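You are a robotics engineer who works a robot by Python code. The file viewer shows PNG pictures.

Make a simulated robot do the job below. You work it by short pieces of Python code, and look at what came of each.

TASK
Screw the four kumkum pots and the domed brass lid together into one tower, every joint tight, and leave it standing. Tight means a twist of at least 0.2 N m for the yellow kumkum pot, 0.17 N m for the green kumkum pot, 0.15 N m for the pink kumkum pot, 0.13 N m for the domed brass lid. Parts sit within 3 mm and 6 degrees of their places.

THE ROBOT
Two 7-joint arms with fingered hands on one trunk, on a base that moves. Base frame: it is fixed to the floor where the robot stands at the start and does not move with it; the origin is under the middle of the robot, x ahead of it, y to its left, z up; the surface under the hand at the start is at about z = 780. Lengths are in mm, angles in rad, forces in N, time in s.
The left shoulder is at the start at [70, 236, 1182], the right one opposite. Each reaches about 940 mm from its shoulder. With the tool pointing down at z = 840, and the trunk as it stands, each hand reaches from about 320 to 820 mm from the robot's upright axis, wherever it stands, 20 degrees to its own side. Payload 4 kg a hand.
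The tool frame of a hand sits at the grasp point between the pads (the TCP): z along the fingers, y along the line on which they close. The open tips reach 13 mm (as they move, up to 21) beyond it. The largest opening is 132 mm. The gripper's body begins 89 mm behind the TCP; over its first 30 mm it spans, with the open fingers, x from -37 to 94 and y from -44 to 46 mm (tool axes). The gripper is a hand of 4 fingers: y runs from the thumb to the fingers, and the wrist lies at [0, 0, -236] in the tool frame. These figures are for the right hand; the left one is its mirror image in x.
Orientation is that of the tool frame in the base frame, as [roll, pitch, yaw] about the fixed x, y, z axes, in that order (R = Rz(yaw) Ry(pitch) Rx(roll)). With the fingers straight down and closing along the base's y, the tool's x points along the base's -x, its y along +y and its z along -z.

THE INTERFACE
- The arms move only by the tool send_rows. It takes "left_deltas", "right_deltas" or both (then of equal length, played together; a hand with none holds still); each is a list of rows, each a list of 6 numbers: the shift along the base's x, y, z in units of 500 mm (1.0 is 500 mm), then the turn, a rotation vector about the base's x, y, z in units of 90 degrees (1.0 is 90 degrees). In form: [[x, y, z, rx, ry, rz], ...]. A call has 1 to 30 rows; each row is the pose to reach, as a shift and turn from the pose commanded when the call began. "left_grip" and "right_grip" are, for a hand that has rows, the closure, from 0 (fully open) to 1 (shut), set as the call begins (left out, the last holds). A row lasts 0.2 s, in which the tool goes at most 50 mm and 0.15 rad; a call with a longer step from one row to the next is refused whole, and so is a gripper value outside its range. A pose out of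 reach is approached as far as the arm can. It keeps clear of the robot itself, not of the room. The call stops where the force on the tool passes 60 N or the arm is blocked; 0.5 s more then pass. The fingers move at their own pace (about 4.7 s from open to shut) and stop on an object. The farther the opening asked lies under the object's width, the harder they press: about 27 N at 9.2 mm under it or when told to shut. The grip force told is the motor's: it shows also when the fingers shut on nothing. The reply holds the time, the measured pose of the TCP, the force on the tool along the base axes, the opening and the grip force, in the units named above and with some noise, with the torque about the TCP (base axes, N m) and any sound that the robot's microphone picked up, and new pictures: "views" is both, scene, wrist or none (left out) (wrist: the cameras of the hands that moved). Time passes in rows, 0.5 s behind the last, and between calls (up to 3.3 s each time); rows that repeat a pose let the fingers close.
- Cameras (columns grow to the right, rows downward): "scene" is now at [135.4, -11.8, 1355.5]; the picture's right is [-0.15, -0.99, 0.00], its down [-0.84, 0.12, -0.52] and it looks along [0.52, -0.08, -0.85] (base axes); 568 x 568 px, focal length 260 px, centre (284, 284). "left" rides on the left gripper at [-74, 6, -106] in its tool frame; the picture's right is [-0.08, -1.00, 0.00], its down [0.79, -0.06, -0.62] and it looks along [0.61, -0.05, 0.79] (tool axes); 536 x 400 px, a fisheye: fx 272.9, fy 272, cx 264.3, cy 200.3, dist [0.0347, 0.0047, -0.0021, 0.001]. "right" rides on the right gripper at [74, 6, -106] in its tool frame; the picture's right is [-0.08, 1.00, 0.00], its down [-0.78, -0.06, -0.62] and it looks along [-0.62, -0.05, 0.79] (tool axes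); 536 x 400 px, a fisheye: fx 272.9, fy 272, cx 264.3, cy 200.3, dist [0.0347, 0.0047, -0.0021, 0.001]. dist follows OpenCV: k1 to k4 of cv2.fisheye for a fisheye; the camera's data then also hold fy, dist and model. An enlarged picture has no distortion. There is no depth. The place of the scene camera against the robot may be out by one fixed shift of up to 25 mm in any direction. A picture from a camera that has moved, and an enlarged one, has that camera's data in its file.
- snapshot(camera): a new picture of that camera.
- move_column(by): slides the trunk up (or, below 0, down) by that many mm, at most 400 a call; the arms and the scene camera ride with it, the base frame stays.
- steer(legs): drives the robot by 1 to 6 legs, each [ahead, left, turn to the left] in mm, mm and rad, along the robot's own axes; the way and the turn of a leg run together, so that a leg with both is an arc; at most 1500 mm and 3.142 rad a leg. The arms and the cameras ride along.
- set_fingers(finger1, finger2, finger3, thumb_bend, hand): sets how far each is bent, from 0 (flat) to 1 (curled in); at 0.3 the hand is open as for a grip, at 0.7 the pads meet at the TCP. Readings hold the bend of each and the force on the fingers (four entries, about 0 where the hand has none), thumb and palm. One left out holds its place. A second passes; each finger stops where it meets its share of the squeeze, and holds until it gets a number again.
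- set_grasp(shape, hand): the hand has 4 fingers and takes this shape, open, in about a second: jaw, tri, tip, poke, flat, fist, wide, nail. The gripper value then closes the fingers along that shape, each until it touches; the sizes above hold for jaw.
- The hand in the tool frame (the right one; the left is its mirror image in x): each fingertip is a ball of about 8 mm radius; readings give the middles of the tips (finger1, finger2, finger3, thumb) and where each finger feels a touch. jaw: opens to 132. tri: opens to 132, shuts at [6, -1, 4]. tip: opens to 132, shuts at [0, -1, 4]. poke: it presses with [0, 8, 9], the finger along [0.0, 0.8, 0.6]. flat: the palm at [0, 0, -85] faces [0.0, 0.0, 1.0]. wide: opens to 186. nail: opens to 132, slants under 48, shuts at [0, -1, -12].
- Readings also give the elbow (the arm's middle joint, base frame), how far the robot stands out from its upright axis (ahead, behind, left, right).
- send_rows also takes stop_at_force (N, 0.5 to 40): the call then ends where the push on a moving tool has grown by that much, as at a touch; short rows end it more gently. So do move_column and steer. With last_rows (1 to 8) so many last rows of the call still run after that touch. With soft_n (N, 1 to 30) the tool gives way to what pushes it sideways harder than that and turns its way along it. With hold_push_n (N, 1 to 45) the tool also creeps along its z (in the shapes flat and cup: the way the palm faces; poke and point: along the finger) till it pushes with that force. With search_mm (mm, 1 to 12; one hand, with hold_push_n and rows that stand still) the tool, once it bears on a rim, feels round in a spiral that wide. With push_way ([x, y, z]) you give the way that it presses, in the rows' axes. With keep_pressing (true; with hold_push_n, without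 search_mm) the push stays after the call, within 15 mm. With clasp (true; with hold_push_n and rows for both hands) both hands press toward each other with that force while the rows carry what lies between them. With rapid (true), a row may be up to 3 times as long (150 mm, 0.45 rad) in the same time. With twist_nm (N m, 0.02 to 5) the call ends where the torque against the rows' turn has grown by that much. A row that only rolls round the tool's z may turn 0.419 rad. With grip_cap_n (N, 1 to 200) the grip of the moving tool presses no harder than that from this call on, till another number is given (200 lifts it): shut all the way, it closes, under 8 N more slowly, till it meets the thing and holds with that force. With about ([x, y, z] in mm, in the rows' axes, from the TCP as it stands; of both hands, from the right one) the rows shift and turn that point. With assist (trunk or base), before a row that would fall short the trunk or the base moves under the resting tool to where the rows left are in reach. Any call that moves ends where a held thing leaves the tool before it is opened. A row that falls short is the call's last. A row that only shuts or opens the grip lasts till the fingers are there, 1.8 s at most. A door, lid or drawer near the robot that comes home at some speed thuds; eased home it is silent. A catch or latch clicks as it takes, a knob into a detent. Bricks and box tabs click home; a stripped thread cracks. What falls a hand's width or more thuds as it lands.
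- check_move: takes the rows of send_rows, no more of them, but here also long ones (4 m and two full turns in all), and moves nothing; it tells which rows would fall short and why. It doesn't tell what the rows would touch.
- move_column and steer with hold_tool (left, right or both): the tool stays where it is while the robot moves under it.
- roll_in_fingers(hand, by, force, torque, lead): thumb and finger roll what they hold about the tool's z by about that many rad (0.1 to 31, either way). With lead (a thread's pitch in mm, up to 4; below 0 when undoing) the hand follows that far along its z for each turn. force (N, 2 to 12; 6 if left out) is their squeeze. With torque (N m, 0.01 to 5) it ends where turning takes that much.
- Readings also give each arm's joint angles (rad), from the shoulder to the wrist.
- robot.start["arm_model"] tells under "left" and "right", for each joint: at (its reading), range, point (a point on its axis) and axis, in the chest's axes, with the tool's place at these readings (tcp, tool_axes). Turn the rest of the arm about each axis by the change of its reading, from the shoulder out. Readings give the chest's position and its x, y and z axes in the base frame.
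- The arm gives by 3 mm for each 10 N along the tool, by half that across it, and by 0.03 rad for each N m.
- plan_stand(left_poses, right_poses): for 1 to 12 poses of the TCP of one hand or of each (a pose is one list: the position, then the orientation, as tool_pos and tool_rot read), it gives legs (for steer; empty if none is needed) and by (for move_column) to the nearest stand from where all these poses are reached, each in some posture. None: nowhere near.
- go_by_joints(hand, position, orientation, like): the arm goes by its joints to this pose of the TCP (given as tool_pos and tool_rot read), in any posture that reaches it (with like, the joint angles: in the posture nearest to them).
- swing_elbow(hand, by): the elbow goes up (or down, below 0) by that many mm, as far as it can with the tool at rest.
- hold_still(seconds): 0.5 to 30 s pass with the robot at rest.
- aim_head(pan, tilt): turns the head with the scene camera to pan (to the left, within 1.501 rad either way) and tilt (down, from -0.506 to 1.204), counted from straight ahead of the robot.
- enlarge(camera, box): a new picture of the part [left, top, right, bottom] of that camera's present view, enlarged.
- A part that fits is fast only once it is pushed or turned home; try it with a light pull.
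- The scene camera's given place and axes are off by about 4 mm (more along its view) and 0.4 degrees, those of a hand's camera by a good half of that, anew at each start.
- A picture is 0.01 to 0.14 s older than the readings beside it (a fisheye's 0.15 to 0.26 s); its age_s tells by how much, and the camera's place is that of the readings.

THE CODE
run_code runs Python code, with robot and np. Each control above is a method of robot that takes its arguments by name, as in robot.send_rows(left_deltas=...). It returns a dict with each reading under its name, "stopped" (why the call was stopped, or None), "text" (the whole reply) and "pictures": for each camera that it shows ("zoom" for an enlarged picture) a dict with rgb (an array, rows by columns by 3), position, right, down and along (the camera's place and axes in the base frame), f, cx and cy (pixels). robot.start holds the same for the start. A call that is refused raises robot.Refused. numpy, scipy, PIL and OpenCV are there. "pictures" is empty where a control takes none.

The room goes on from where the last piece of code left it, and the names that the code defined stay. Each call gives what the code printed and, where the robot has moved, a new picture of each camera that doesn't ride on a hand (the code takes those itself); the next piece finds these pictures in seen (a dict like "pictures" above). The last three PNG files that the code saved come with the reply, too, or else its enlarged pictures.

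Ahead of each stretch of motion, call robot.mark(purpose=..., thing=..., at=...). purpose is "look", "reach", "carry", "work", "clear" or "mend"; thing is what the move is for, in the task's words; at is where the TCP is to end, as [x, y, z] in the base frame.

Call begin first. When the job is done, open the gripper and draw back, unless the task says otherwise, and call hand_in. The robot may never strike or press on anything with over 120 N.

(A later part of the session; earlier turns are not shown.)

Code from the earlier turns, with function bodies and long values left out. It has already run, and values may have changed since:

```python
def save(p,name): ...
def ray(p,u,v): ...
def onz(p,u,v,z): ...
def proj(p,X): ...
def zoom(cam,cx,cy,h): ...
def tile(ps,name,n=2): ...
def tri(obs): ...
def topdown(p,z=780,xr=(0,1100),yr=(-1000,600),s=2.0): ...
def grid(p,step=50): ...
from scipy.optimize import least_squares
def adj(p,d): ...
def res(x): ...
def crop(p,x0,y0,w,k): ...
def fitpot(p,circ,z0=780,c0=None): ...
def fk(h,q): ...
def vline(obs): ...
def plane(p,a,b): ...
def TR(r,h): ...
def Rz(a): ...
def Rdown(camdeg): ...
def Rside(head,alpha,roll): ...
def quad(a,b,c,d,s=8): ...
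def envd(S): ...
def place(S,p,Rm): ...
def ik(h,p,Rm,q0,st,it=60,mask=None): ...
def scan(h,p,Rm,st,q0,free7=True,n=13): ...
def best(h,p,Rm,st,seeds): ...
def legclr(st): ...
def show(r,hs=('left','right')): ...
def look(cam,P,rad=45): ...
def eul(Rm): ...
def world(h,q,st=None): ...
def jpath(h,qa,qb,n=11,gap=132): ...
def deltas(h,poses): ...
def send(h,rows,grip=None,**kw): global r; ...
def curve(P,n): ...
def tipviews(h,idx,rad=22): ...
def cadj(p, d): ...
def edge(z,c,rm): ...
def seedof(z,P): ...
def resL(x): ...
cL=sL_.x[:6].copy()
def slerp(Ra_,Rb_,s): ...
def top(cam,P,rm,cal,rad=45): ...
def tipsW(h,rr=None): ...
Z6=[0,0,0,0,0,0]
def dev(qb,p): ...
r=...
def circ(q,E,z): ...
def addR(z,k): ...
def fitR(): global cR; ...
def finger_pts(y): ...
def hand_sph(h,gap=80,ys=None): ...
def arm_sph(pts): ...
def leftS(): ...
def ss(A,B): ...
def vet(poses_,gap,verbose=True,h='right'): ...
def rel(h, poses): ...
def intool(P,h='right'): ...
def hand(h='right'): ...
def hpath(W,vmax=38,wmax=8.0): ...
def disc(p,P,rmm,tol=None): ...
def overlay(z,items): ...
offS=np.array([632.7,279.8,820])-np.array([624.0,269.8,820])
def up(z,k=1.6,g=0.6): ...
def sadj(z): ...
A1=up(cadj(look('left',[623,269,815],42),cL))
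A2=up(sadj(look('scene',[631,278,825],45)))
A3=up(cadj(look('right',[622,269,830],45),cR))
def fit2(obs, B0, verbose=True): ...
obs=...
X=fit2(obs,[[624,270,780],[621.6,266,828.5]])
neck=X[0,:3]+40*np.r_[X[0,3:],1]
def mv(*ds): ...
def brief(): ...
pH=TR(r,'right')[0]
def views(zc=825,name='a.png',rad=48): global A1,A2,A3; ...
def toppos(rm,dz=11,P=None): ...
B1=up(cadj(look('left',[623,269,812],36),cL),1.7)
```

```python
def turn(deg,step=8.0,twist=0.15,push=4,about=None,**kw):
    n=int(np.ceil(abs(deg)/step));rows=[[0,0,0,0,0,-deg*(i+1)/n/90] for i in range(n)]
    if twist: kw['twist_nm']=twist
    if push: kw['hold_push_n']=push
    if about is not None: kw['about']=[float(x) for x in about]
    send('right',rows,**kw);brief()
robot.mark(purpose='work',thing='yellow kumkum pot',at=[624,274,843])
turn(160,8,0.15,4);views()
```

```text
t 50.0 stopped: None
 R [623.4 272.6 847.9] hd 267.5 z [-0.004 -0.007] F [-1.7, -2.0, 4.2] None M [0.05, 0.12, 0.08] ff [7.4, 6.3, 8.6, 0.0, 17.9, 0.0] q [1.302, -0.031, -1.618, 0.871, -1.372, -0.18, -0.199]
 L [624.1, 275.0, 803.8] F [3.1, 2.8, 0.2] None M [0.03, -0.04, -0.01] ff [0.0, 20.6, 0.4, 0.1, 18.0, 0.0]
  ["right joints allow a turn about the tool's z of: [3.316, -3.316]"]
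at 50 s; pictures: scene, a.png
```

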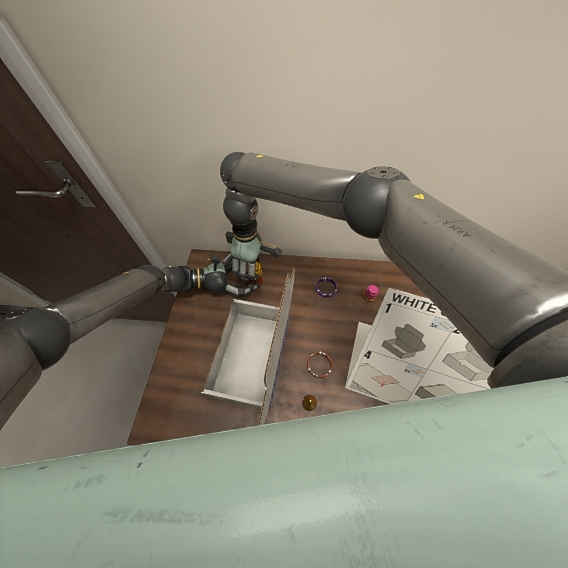

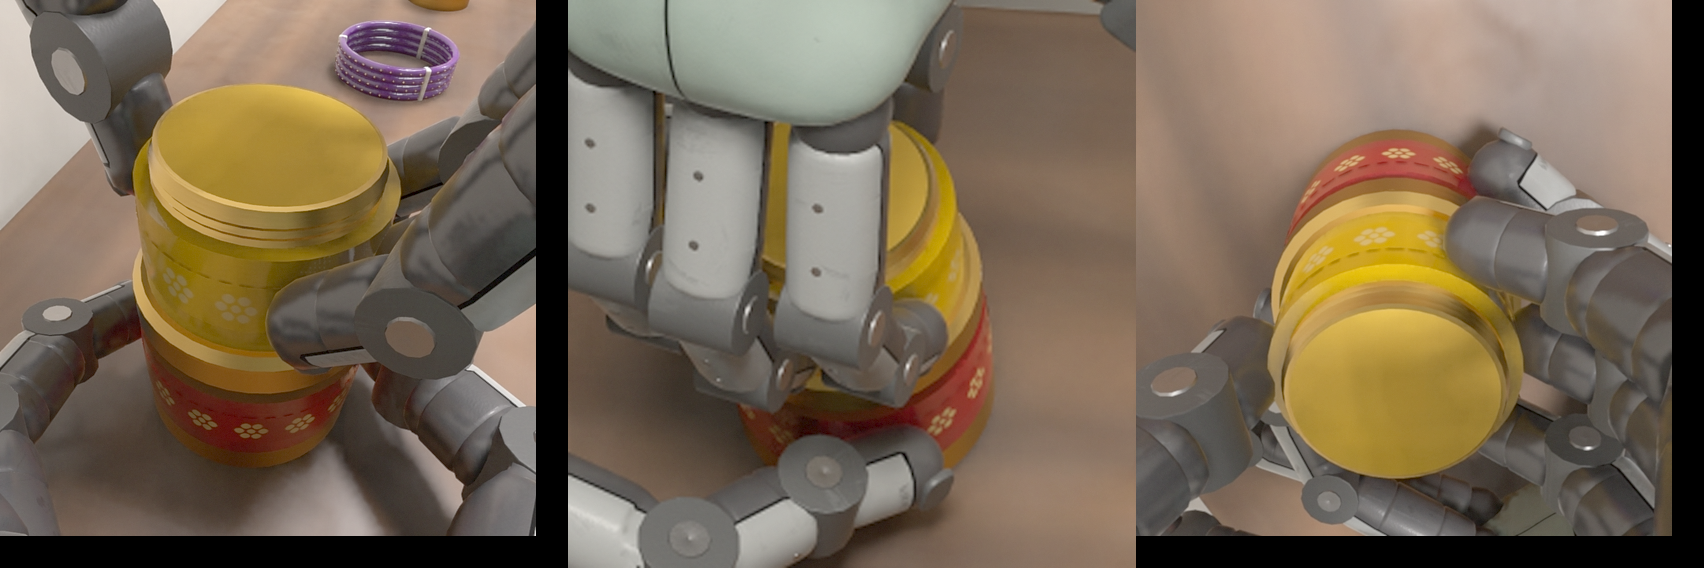

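```python
def turn(deg,step=8.0,twist=0.15,push=4,about=None,shift=(0,0,0),**kw):
    n=int(np.ceil(abs(deg)/step));rows=[[*(np.array(shift)/500*min(1,(i+1)/4)),0,0,-deg*(i+1)/n/90] for i in range(n)]
    if twist: kw['twist_nm']=twist
    if push: kw['hold_push_n']=push
    if about is not None: kw['about']=[float(x) for x in about]
    send('right',rows,**kw);brief()
top('left',[623.6,271,859],21.2,cL)
turn(150,5,0.13,4,shift=(-0.7,-0.7,0));views()
top('left',[623.6,271,858],21.2,cL);
```

```text
left top [625.1 271.8 859. ] r 20.95 err 0.08 scaled [625.6 270.8 858.4]
t 56.4 stopped: None
 R [623.2 273.9 846.4] hd 117.6 z [-0.001  0.004] F [1.4, 2.7, 2.1] None M [0.03, -0.05, 0.04] ff [7.4, 6.5, 9.2, 0.1, 18.2, 0.0] q [1.155, -0.035, -1.255, 0.806, -1.487, -0.52, 2.274]
 L [624.6, 272.4, 804.4] F [-0.8, -2.8, 1.9] None M [0.08, -0.09, -0.02] ff [0.1, 18.4, 0.4, 0.1, 20.6, 0.0]
  ["right joints allow a turn about the tool's z of: [0.698, -5.934]"]
left top [624.  269.8 858. ] r 20.87 err 0.06 scaled [624.6 268.6 857.2]
at 56 s; pictures: scene, a.png
```

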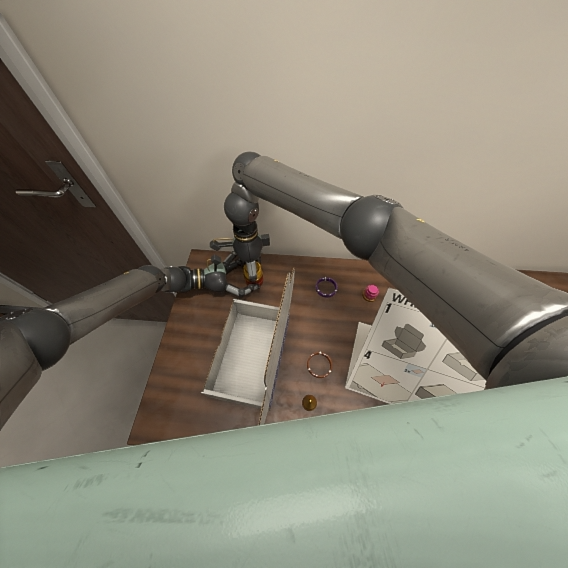

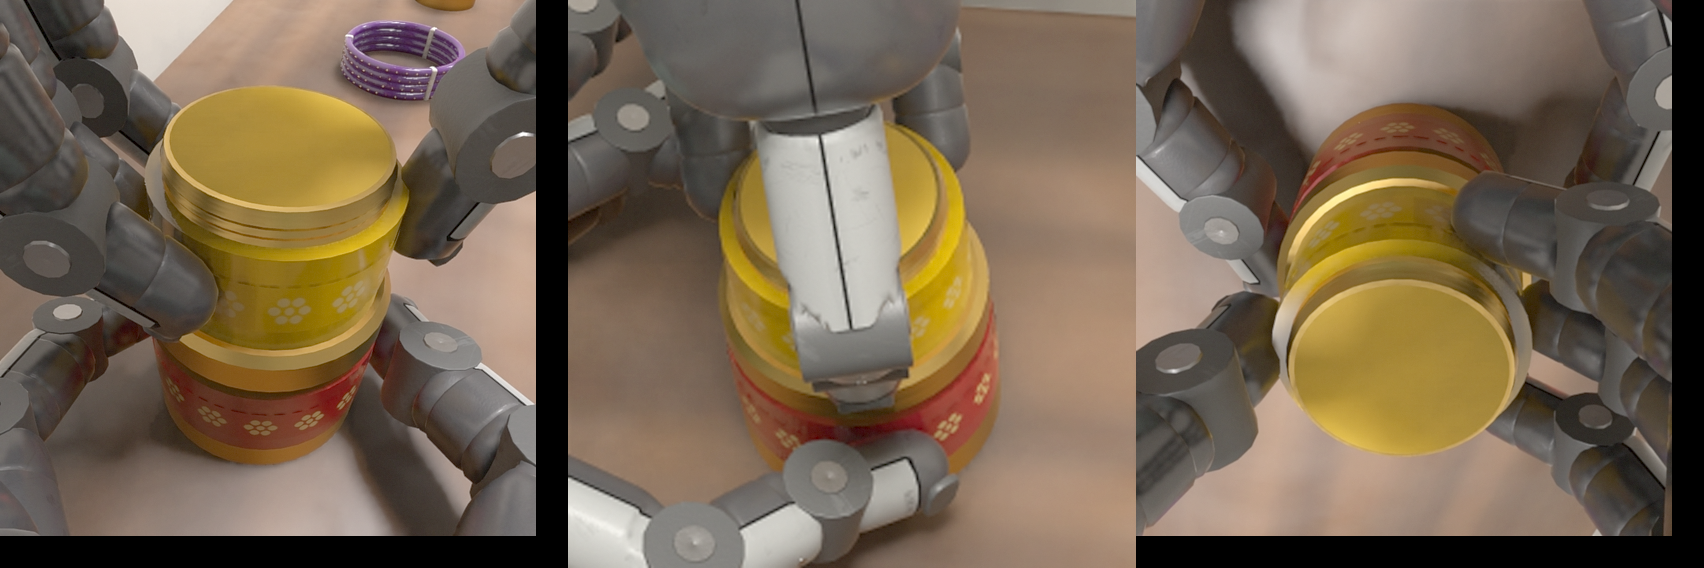

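```python
turn(34,3,0.13,4,shift=(0.4,0.8,0));views()
B1=up(cadj(look('left',[623,269,812],36),cL),1.7);save(B1,'b.png')
```

```text
t 59.3 stopped: None
 R [624.5 273.3 846.7] hd 83.6 z [0.001 0.007] F [2.0, 2.3, 3.2] None M [0.01, 0.03, 0.01] ff [7.1, 6.1, 9.1, 0.0, 18.6, 0.0] q [1.15, -0.033, -1.246, 0.805, -1.487, -0.531, 2.864]
 L [624.5, 272.6, 804.4] F [-1.4, -1.3, -0.4] None M [0.03, -0.05, -0.02] ff [0.0, 18.3, 0.4, 0.1, 20.6, 0.1]
  ["right joints allow a turn about the tool's z of: [0.0, -6.283]"]
at 59 s; pictures: scene, a.png, b.png
```

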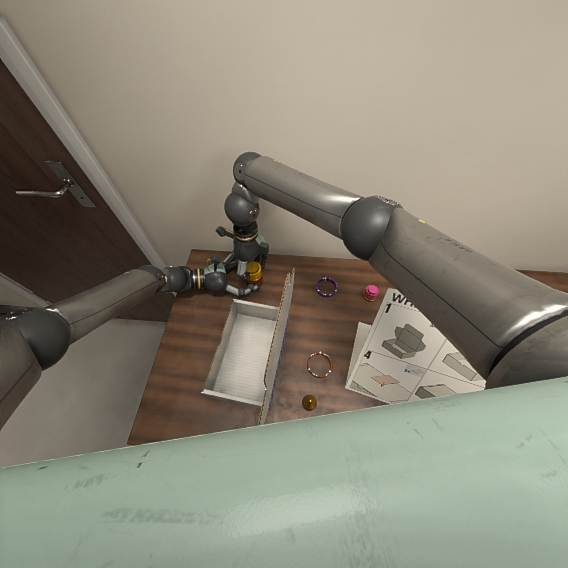

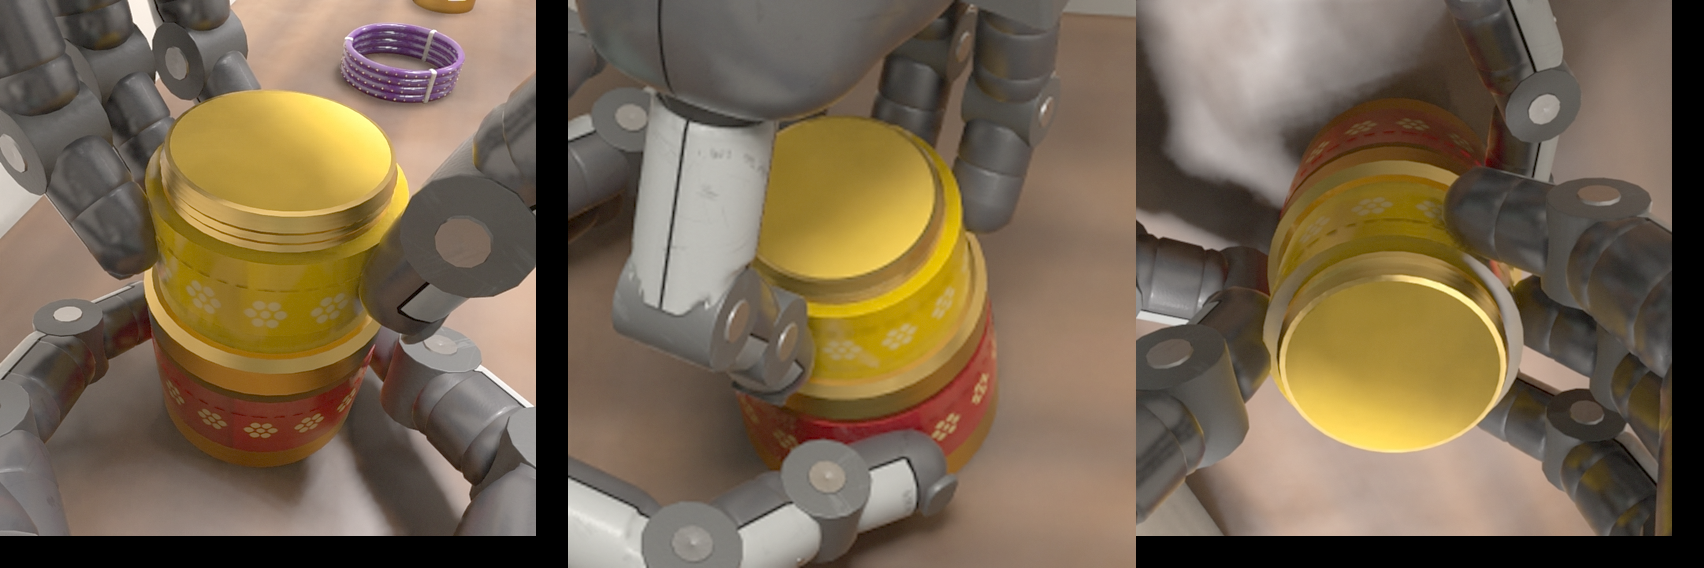

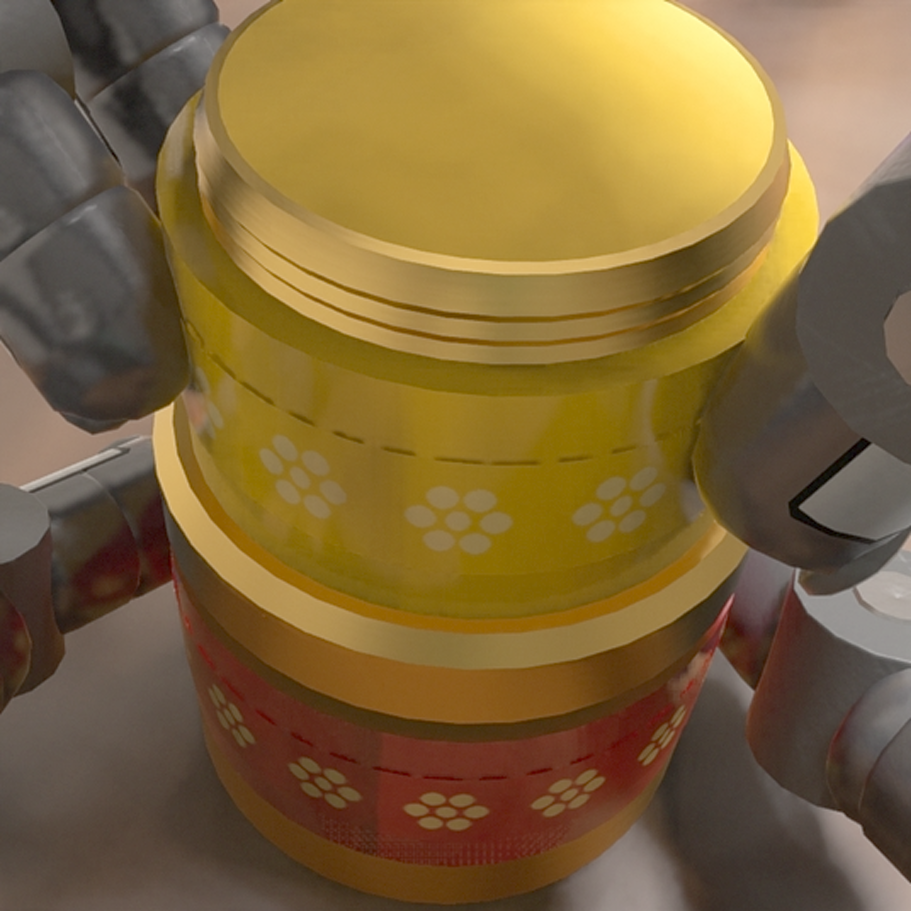

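```python
def head(): 
    Rm=TR(r,'right')[1];return np.degrees(np.arctan2(Rm[1,0],Rm[0,0]))%360
def sweepclr(gap,dz=0):
    p=TR(r,'right')[0]+[0,0,dz];LS=leftS();o=[(ss(H,LS),envd(H).min()) for H in(place(hand_sph('right',gap),p,Rdown(a)) for a in range(0,360,8))];return np.min(o,0).round(1)
print(sweepclr(58),sweepclr(50))
def rewind(deg,gap,shift=(0,0,0)):
    send('right',[Z6],grip=1-gap/132);print('open',r['t'],r['right_finger_gap'],r['right_fingertips'],r['right_finger forces'])
    assert max(r['right_finger forces'])<0.6
    n=int(np.ceil(deg/23))+1;w=np.ones(n);w[0]=w[-1]=0.5;s=np.cumsum(w)/w.sum()
    send('right',[[*(np.array(shift)/500*x),0,0,deg*x/90] for x in s]);brief()
rewind(348,58);views();Y,zl,zs=toppos(20.6);zr=top('right',[623.5,272.5,857.5],20.3,cR);print(intool(zr['c']))
```

```text
[ 4.7 26.4] [ 6.1 26.4]
open 61.7 59.1 [[23.0, 36.8, 5.0], [-0.6, 36.4, 5.8], [-22.9, 36.6, 4.9], [-0.7, -40.3, 3.4]] [0.0, 0.1, 0.1, 0.1, 0.0, 0.1]
t 65.6 stopped: None
 R [623.6 274.6 845.8] hd 71.9 z [-0.001  0.   ] F [0.2, -0.2, 0.1] None M [0.01, 0.01, -0.01] ff [0.0, 0.0, 0.0, 0.0, 0.0, 0.0] q [1.607, -0.122, -2.307, 1.087, -0.901, 0.351, -2.641]
 L [624.3, 273.6, 803.2] F [-0.5, 0.5, 0.4] None M [0.07, -0.1, 0.04] ff [0.1, 18.6, 0.6, 0.1, 19.2, 0.0]
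  ["right joints allow a turn about the tool's z of: [6.109, -0.524]"]
left top [624.4 270.7 856.8] r 20.93 err 0.04 scaled [623.8 272.  857.6]
scene top [633.1 281.5 856.8] r 20.60 err 0.08 scaled [633.1 281.5 856.9]
top at [624.1 271.3 857.2] [0. 0.]
right top [624.2 274.  857.5] r 20.14 err 0.02 scaled [623.9 273.4 856.7]
[ -0.4   0.7 -11.7]
at 66 s; pictures: scene, a.png
```

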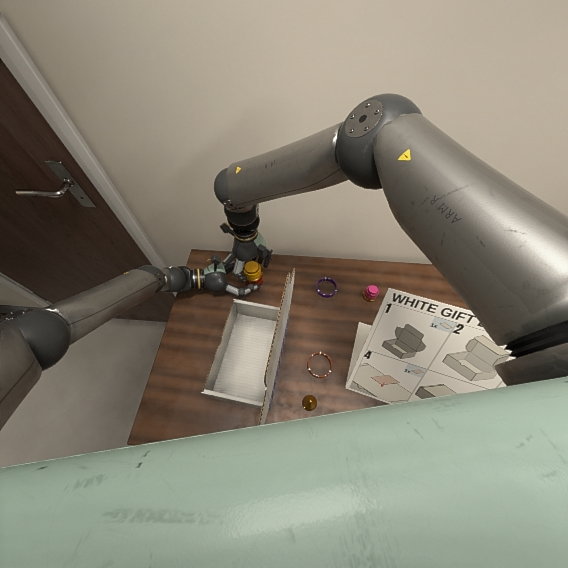

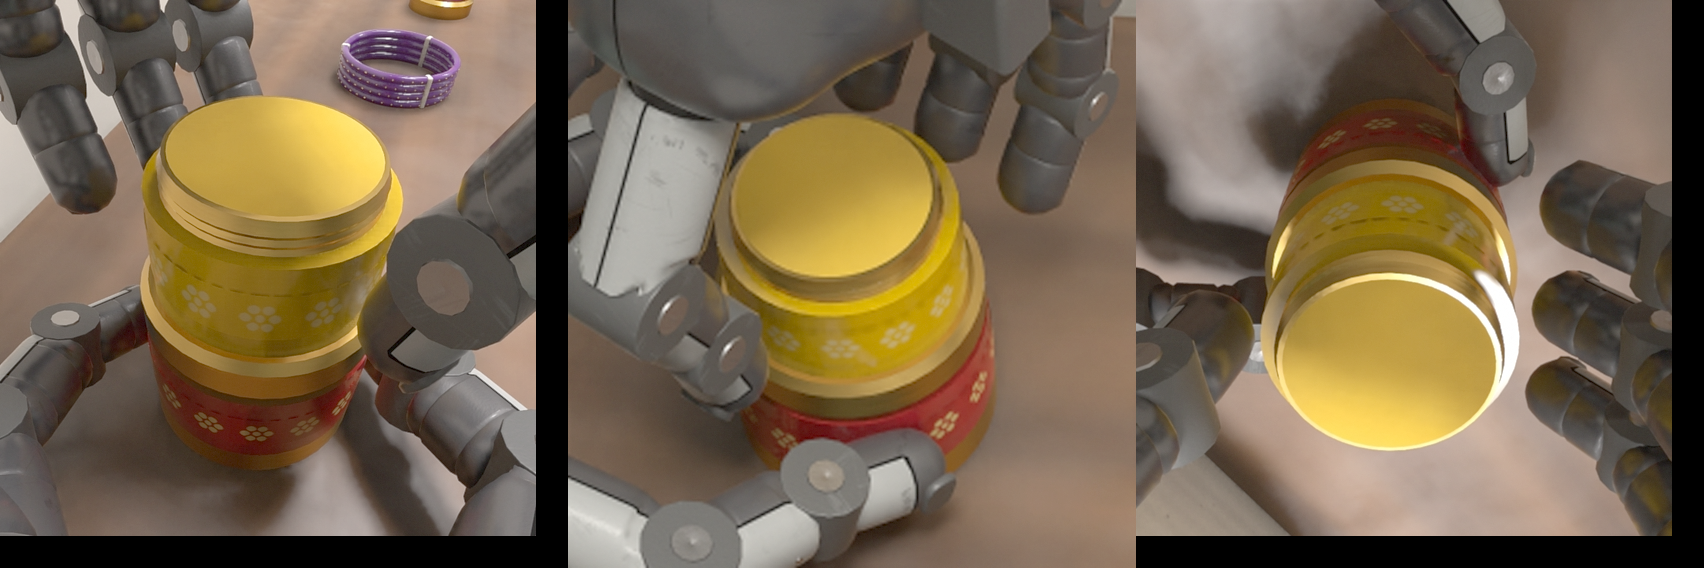

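```python
send('right',[Z6],grip=1.0,grip_cap_n=18);brief();print(r['right_touch'])
turn(150,5,0.12,4)
if not r['stopped']: turn(150,5,0.12,4)
views();B1=up(cadj(look('left',[623,269,812],36),cL),1.7);save(B1,'b.png')
```

```text
t 67.7 stopped: None
 R [623.5 274.4 845.6] hd 71.7 z [-0.001  0.   ] F [0.6, -0.2, -0.1] [0.11, 0.0, 0.15] M [-0.01, 0.0, -0.03] ff [4.8, 5.6, 5.6, 0.0, 16.0, 0.1] q [1.607, -0.122, -2.307, 1.087, -0.902, 0.349, -2.637]
 L [624.3, 273.6, 803.3] F [-0.5, -0.4, 1.2] [0.06, 0.08, 1.11] M [0.04, -0.05, 0.02] ff [0.0, 18.6, 0.6, 0.0, 19.5, 0.0]
  ["right joints allow a turn about the tool's z of: [6.109, -0.524]"]
[[19.6, 15.4, 5.2], [0.1, 24.9, 5.2], [-18.6, 16.9, 5.1], [-1.0, -25.7, 2.9]]
t 74.1 stopped: None
 R [623.6 273.5 844.5] hd 281.4 z [ 0.001 -0.01 ] F [-0.1, -1.6, 3.1] None M [-0.03, 0.04, 0.06] ff [5.8, 5.7, 6.7, 0.0, 16.8, 0.0] q [1.333, -0.038, -1.709, 0.888, -1.326, -0.11, -0.403]
 L [624.3, 273.6, 803.3] F [0.1, 1.1, -0.3] None M [0.04, -0.04, -0.04] ff [0.1, 19.3, 0.4, 0.0, 18.8, 0.1]
  ["right joints allow a turn about the tool's z of: [3.491, -3.142]"]
t 80.4 stopped: None
 R [623.8 274.5 844.5] hd 131.9 z [-0.007  0.003] F [0.5, -0.5, 3.5] None M [0.06, -0.05, 0.02] ff [5.8, 5.7, 6.8, 0.1, 17.9, 0.0] q [1.136, -0.045, -1.211, 0.777, -1.491, -0.559, 1.993]
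 L [624.3, 273.4, 803.2] F [1.4, 0.4, 0.4] None M [0.05, -0.1, -0.03] ff [0.0, 19.2, 0.6, 0.0, 18.8, 0.0]
  ["right joints allow a turn about the tool's z of: [0.873, -5.76]"]
at 80 s; pictures: scene, a.png, b.png
```

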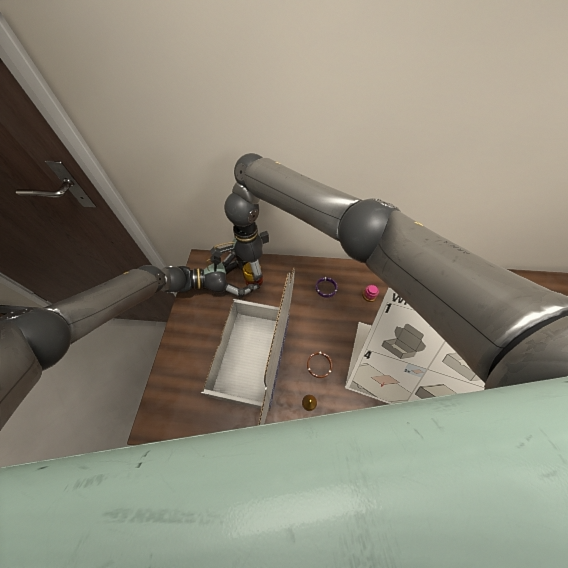

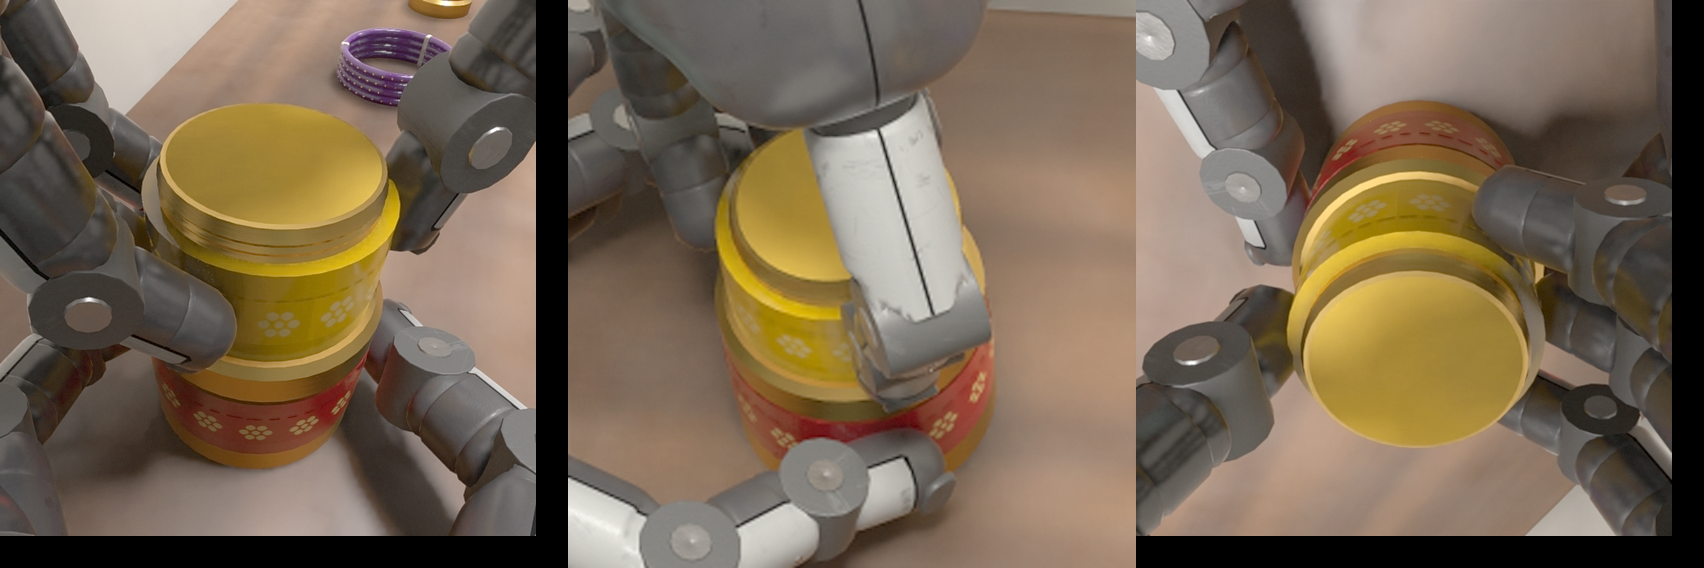

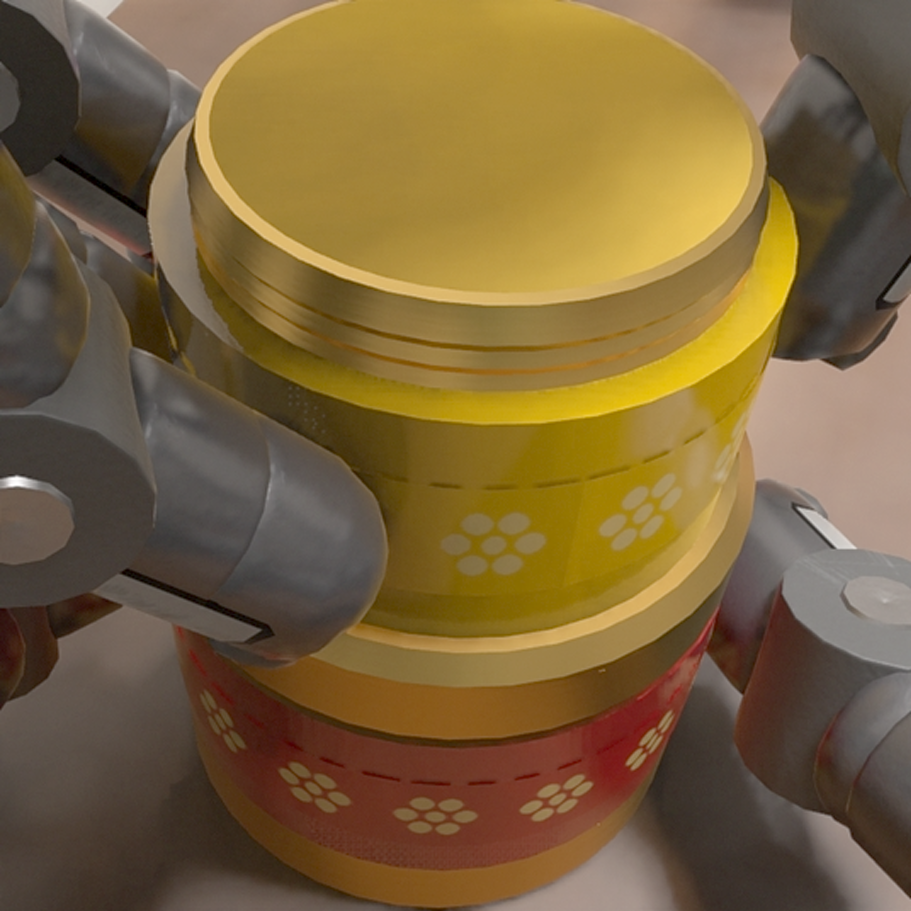

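```python
turn(46,3,0.12,4)
B1=up(cadj(look('left',[623,269,812],36),cL),1.7);save(B1,'b.png')
```

```text
t 84.1 stopped: None
 R [623.9 274.4 844.2] hd 85.5 z [-0.001  0.003] F [0.5, -0.1, 3.3] None M [0.01, -0.04, 0.04] ff [6.6, 6.0, 6.7, 0.1, 17.5, 0.0] q [1.133, -0.042, -1.21, 0.784, -1.491, -0.569, 2.806]
 L [624.3, 273.5, 803.2] F [0.1, 0.7, 0.8] None M [0.04, -0.08, -0.06] ff [0.0, 19.1, 0.5, 0.0, 18.9, 0.0]
  ["right joints allow a turn about the tool's z of: [0.175, -6.283]"]
at 84 s; pictures: scene, b.png
```

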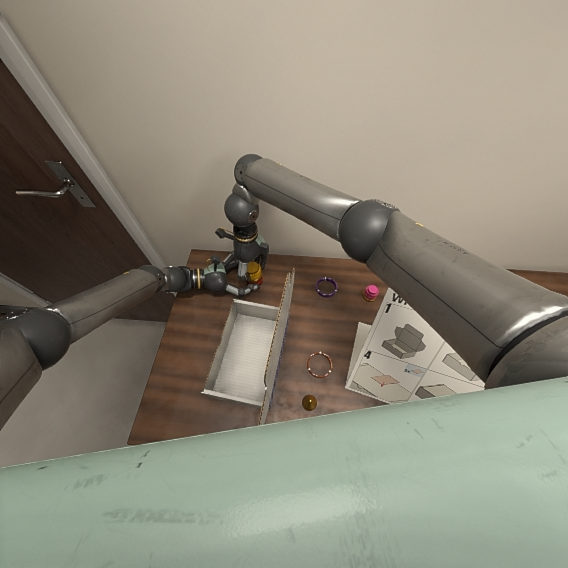

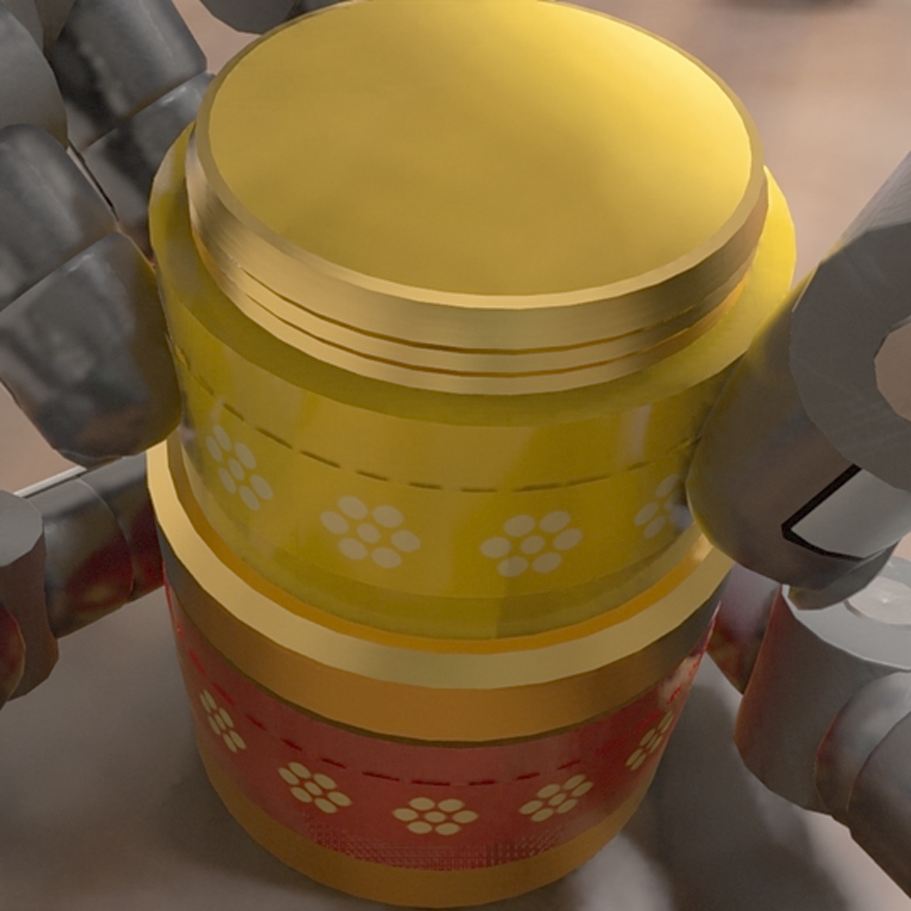

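```python
print(sweepclr(57))
rewind(260,57,shift=(0,0,0.5))
send('right',[Z6],grip=1.0,grip_cap_n=18);brief()
turn(120,4,0.12,4)
if not r['stopped']: turn(120,4,0.12,4)
B1=up(cadj(look('left',[623,269,812],36),cL),1.7);save(B1,'b.png')
```

```text
[ 4.  26.8]
open 85.6 59.1 [[22.8, 36.8, 5.5], [1.0, 37.0, 5.2], [-22.5, 37.5, 4.8], [0.0, -40.1, 2.6]] [0.0, 0.0, 0.0, 0.1, 0.1, 0.0]
t 88.6 stopped: None
 R [623.4 273.7 842.5] hd 345.7 z [ 0.002 -0.005] F [0.4, 0.4, 0.2] None M [-0.02, 0.05, 0.01] ff [0.0, 0.0, 0.1, 0.0, 0.1, 0.1] q [1.548, -0.101, -2.197, 1.037, -1.011, 0.276, -1.23]
 L [624.3, 273.6, 803.2] F [-1.2, 0.4, -0.3] None M [0.02, -0.07, 0.0] ff [0.0, 18.6, 0.6, 0.1, 19.4, 0.1]
  ["right joints allow a turn about the tool's z of: [4.712, -2.094]"]
t 90.5 stopped: None
 R [623.4 273.9 842.4] hd 345.7 z [ 0.002 -0.005] F [-0.1, 0.3, -0.2] [-0.09, -0.11, 0.07] M [-0.01, -0.02, 0.02] ff [5.1, 5.6, 5.2, 0.0, 15.9, 0.0] q [1.548, -0.103, -2.197, 1.035, -1.011, 0.278, -1.227]
 L [624.3, 273.6, 803.2] F [0.4, 0.2, 0.5] [-0.11, 0.23, 0.88] M [0.04, -0.09, 0.01] ff [0.0, 18.9, 0.5, 0.0, 19.2, 0.0]
  ["right joints allow a turn about the tool's z of: [4.712, -2.094]"]
t 97.1 stopped: None
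 R [622.9 274.6 840.7] hd 225.5 z [-0.004 -0.005] F [-0.6, -0.7, 5.0] None M [0.04, 0.07, 0.03] ff [6.6, 6.4, 5.7, 0.0, 17.3, 0.0] q [1.325, -0.04, -1.698, 0.873, -1.326, -0.115, 0.557]
 L [624.2, 273.7, 803.3] F [0.8, 1.5, -1.1] None M [0.04, -0.09, -0.01] ff [0.0, 19.3, 0.5, 0.0, 18.5, 0.1]
  ["right joints allow a turn about the tool's z of: [2.618, -4.014]"]
t 101.6 stopped: stopped in row 20 (right hand): the torque grew by the amount asked; the commanded pose is now the measured one
 R [622.8 274.9 840.4] hd 150.9 z [-0.007 -0.002] F [0.5, -0.8, 2.3] None M [0.02, -0.04, -0.01] ff [6.9, 6.1, 6.3, 0.1, 18.6, 0.1] q [1.215, -0.038, -1.426, 0.805, -1.428, -0.358, 1.733]
 L [624.3, 273.5, 803.3] F [0.7, 1.3, 0.2] None M [0.02, -0.03, 0.02] ff [0.1, 19.0, 0.6, 0.0, 19.0, 0.1]
  ["right joints allow a turn about the tool's z of: [1.222, -5.411]", 'stopped in row 20 (right hand): the torque grew by the amount asked; the commanded pose is now the measured one']
at 102 s; pictures: scene, b.png
```

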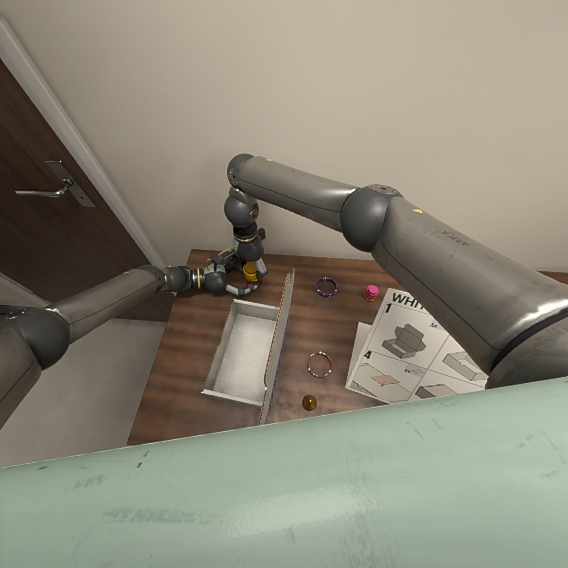

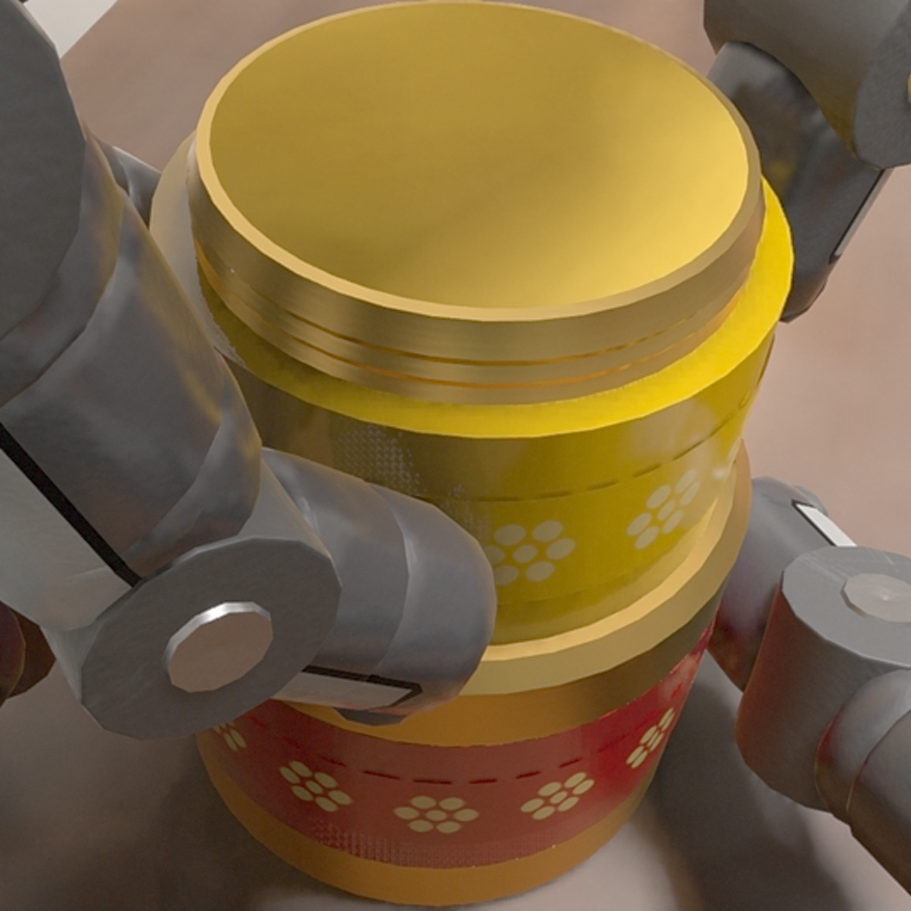

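```python
def mom(n=6):
    a=[]
    for i in range(n):
        s=robot.snapshot(camera='scene')
        if 'right_moment' not in s: print(s.keys());return
        a.append([s['right_moment'][2],s['left_moment'][2],s['t']])
    a=np.array(a);print('Mz right',a[:,0],a[:,0].mean().round(3),'left',a[:,1].mean().round(3),'t',a[-1,2]);return a[:,0].mean()
mom()
turn(5,1,0.28,0);mom()
B1=up(cadj(look('left',[623,269,812],36),cL),1.7);save(B1,'b.png')
```

```text
dict_keys(['stopped', 'text', 'taken', 'pictures'])
t 103.5 stopped: None
 R [623.2 274.9 840.6] hd 146.4 z [-0.009 -0.003] F [-0.8, -0.1, -0.7] None M [0.02, 0.01, 0.23] ff [7.5, 6.5, 5.4, 0.0, 18.7, 0.0] q [1.267, -0.037, -1.553, 0.833, -1.388, -0.239, 1.868]
 L [624.1, 273.6, 803.5] F [0.7, -0.3, 0.4] None M [0.06, -0.03, -0.23] ff [0.0, 20.2, 0.5, 0.0, 18.9, 0.1]
  ["right joints allow a turn about the tool's z of: [1.222, -5.411]"]
dict_keys(['stopped', 'text', 'taken', 'pictures'])
at 104 s; pictures: scene, b.png
```

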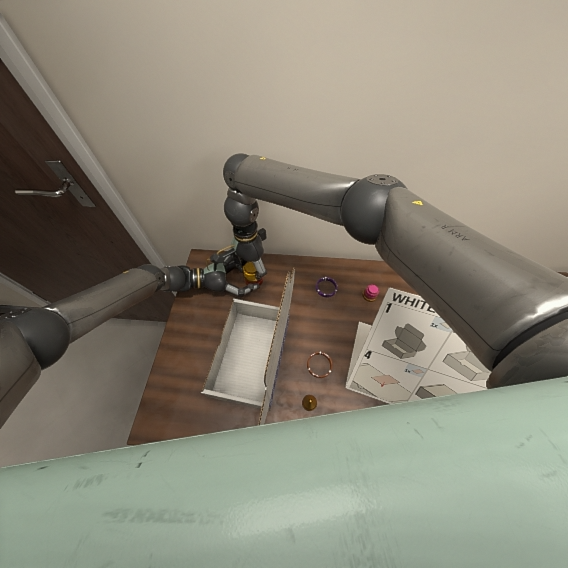

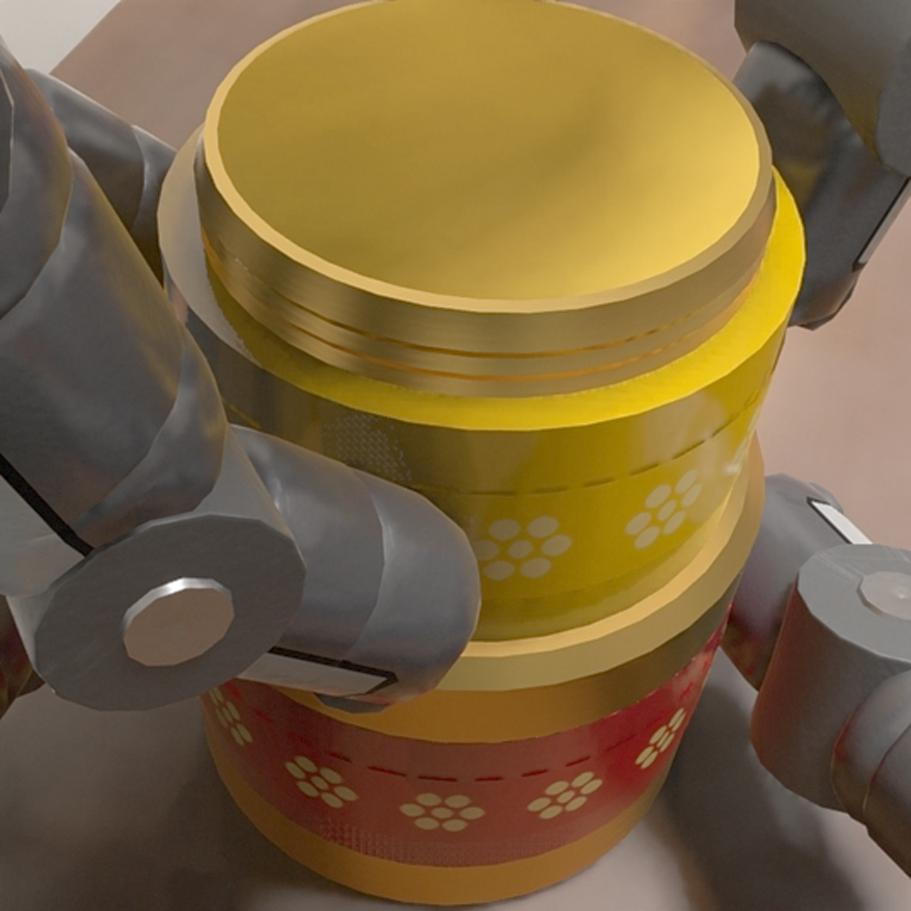

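```python
turn(2.5,0.85,0.14,0)
B1=up(cadj(look('left',[623,269,812],36),cL),1.7);save(B1,'b.png')
```

```text
t 104.4 stopped: None
 R [623.5 274.4 840.8] hd 143.9 z [-0.009 -0.   ] F [-1.2, -1.3, 1.0] None M [-0.02, 0.02, 0.27] ff [7.5, 6.6, 5.3, 0.0, 18.9, 0.1] q [1.281, -0.035, -1.592, 0.846, -1.368, -0.202, 1.93]
 L [624.0, 273.8, 803.4] F [0.5, 0.6, 0.6] None M [0.05, -0.02, -0.22] ff [0.0, 20.3, 0.4, 0.1, 18.9, 0.0]
  ["right joints allow a turn about the tool's z of: [1.222, -5.585]"]
at 104 s; pictures: scene, b.png
```

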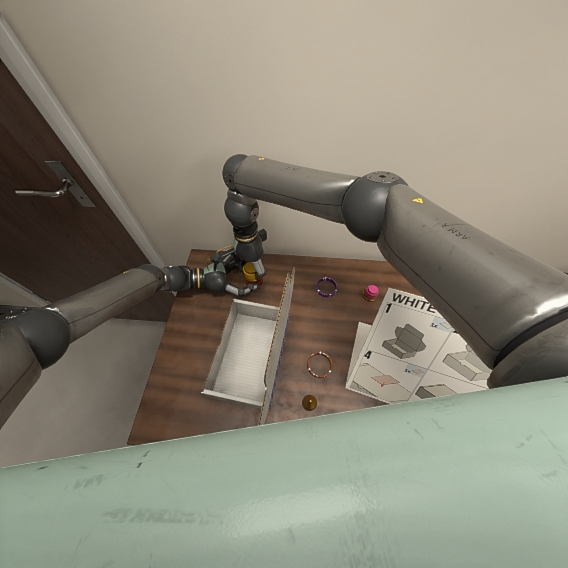

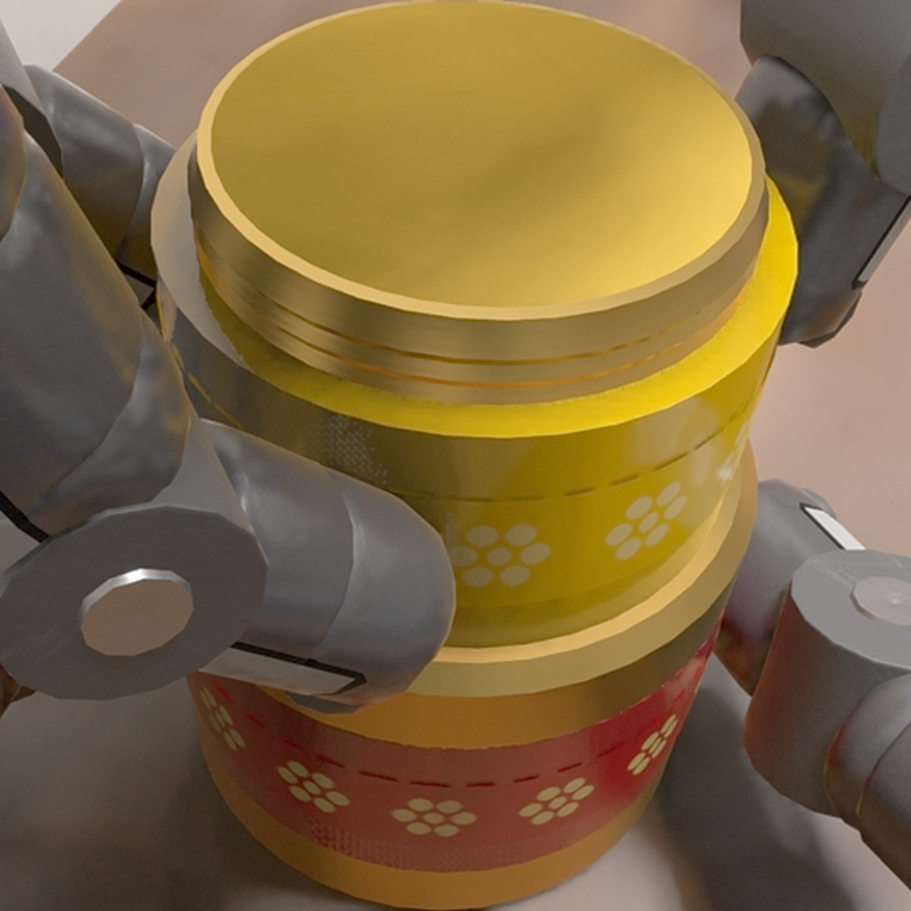

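```python
turn(6,1.2,0.12,0)
B1=up(cadj(look('left',[623,269,812],36),cL),1.7);save(B1,'b.png')
```

```text
t 105.7 stopped: None
 R [623.3 274.2 840.8] hd 137.7 z [-0.009 -0.004] F [0.0, -0.1, -0.4] None M [0.02, 0.02, 0.36] ff [7.9, 7.1, 5.1, 0.0, 18.0, 0.0] q [1.283, -0.037, -1.6, 0.845, -1.367, -0.197, 2.039]
 L [623.4, 274.2, 805.3] F [0.0, 0.8, -0.3] None M [0.02, -0.04, -0.29] ff [0.1, 20.3, 0.3, 0.0, 19.4, 0.0]
  ["right joints allow a turn about the tool's z of: [1.047, -5.585]"]
at 106 s; pictures: scene, b.png
```

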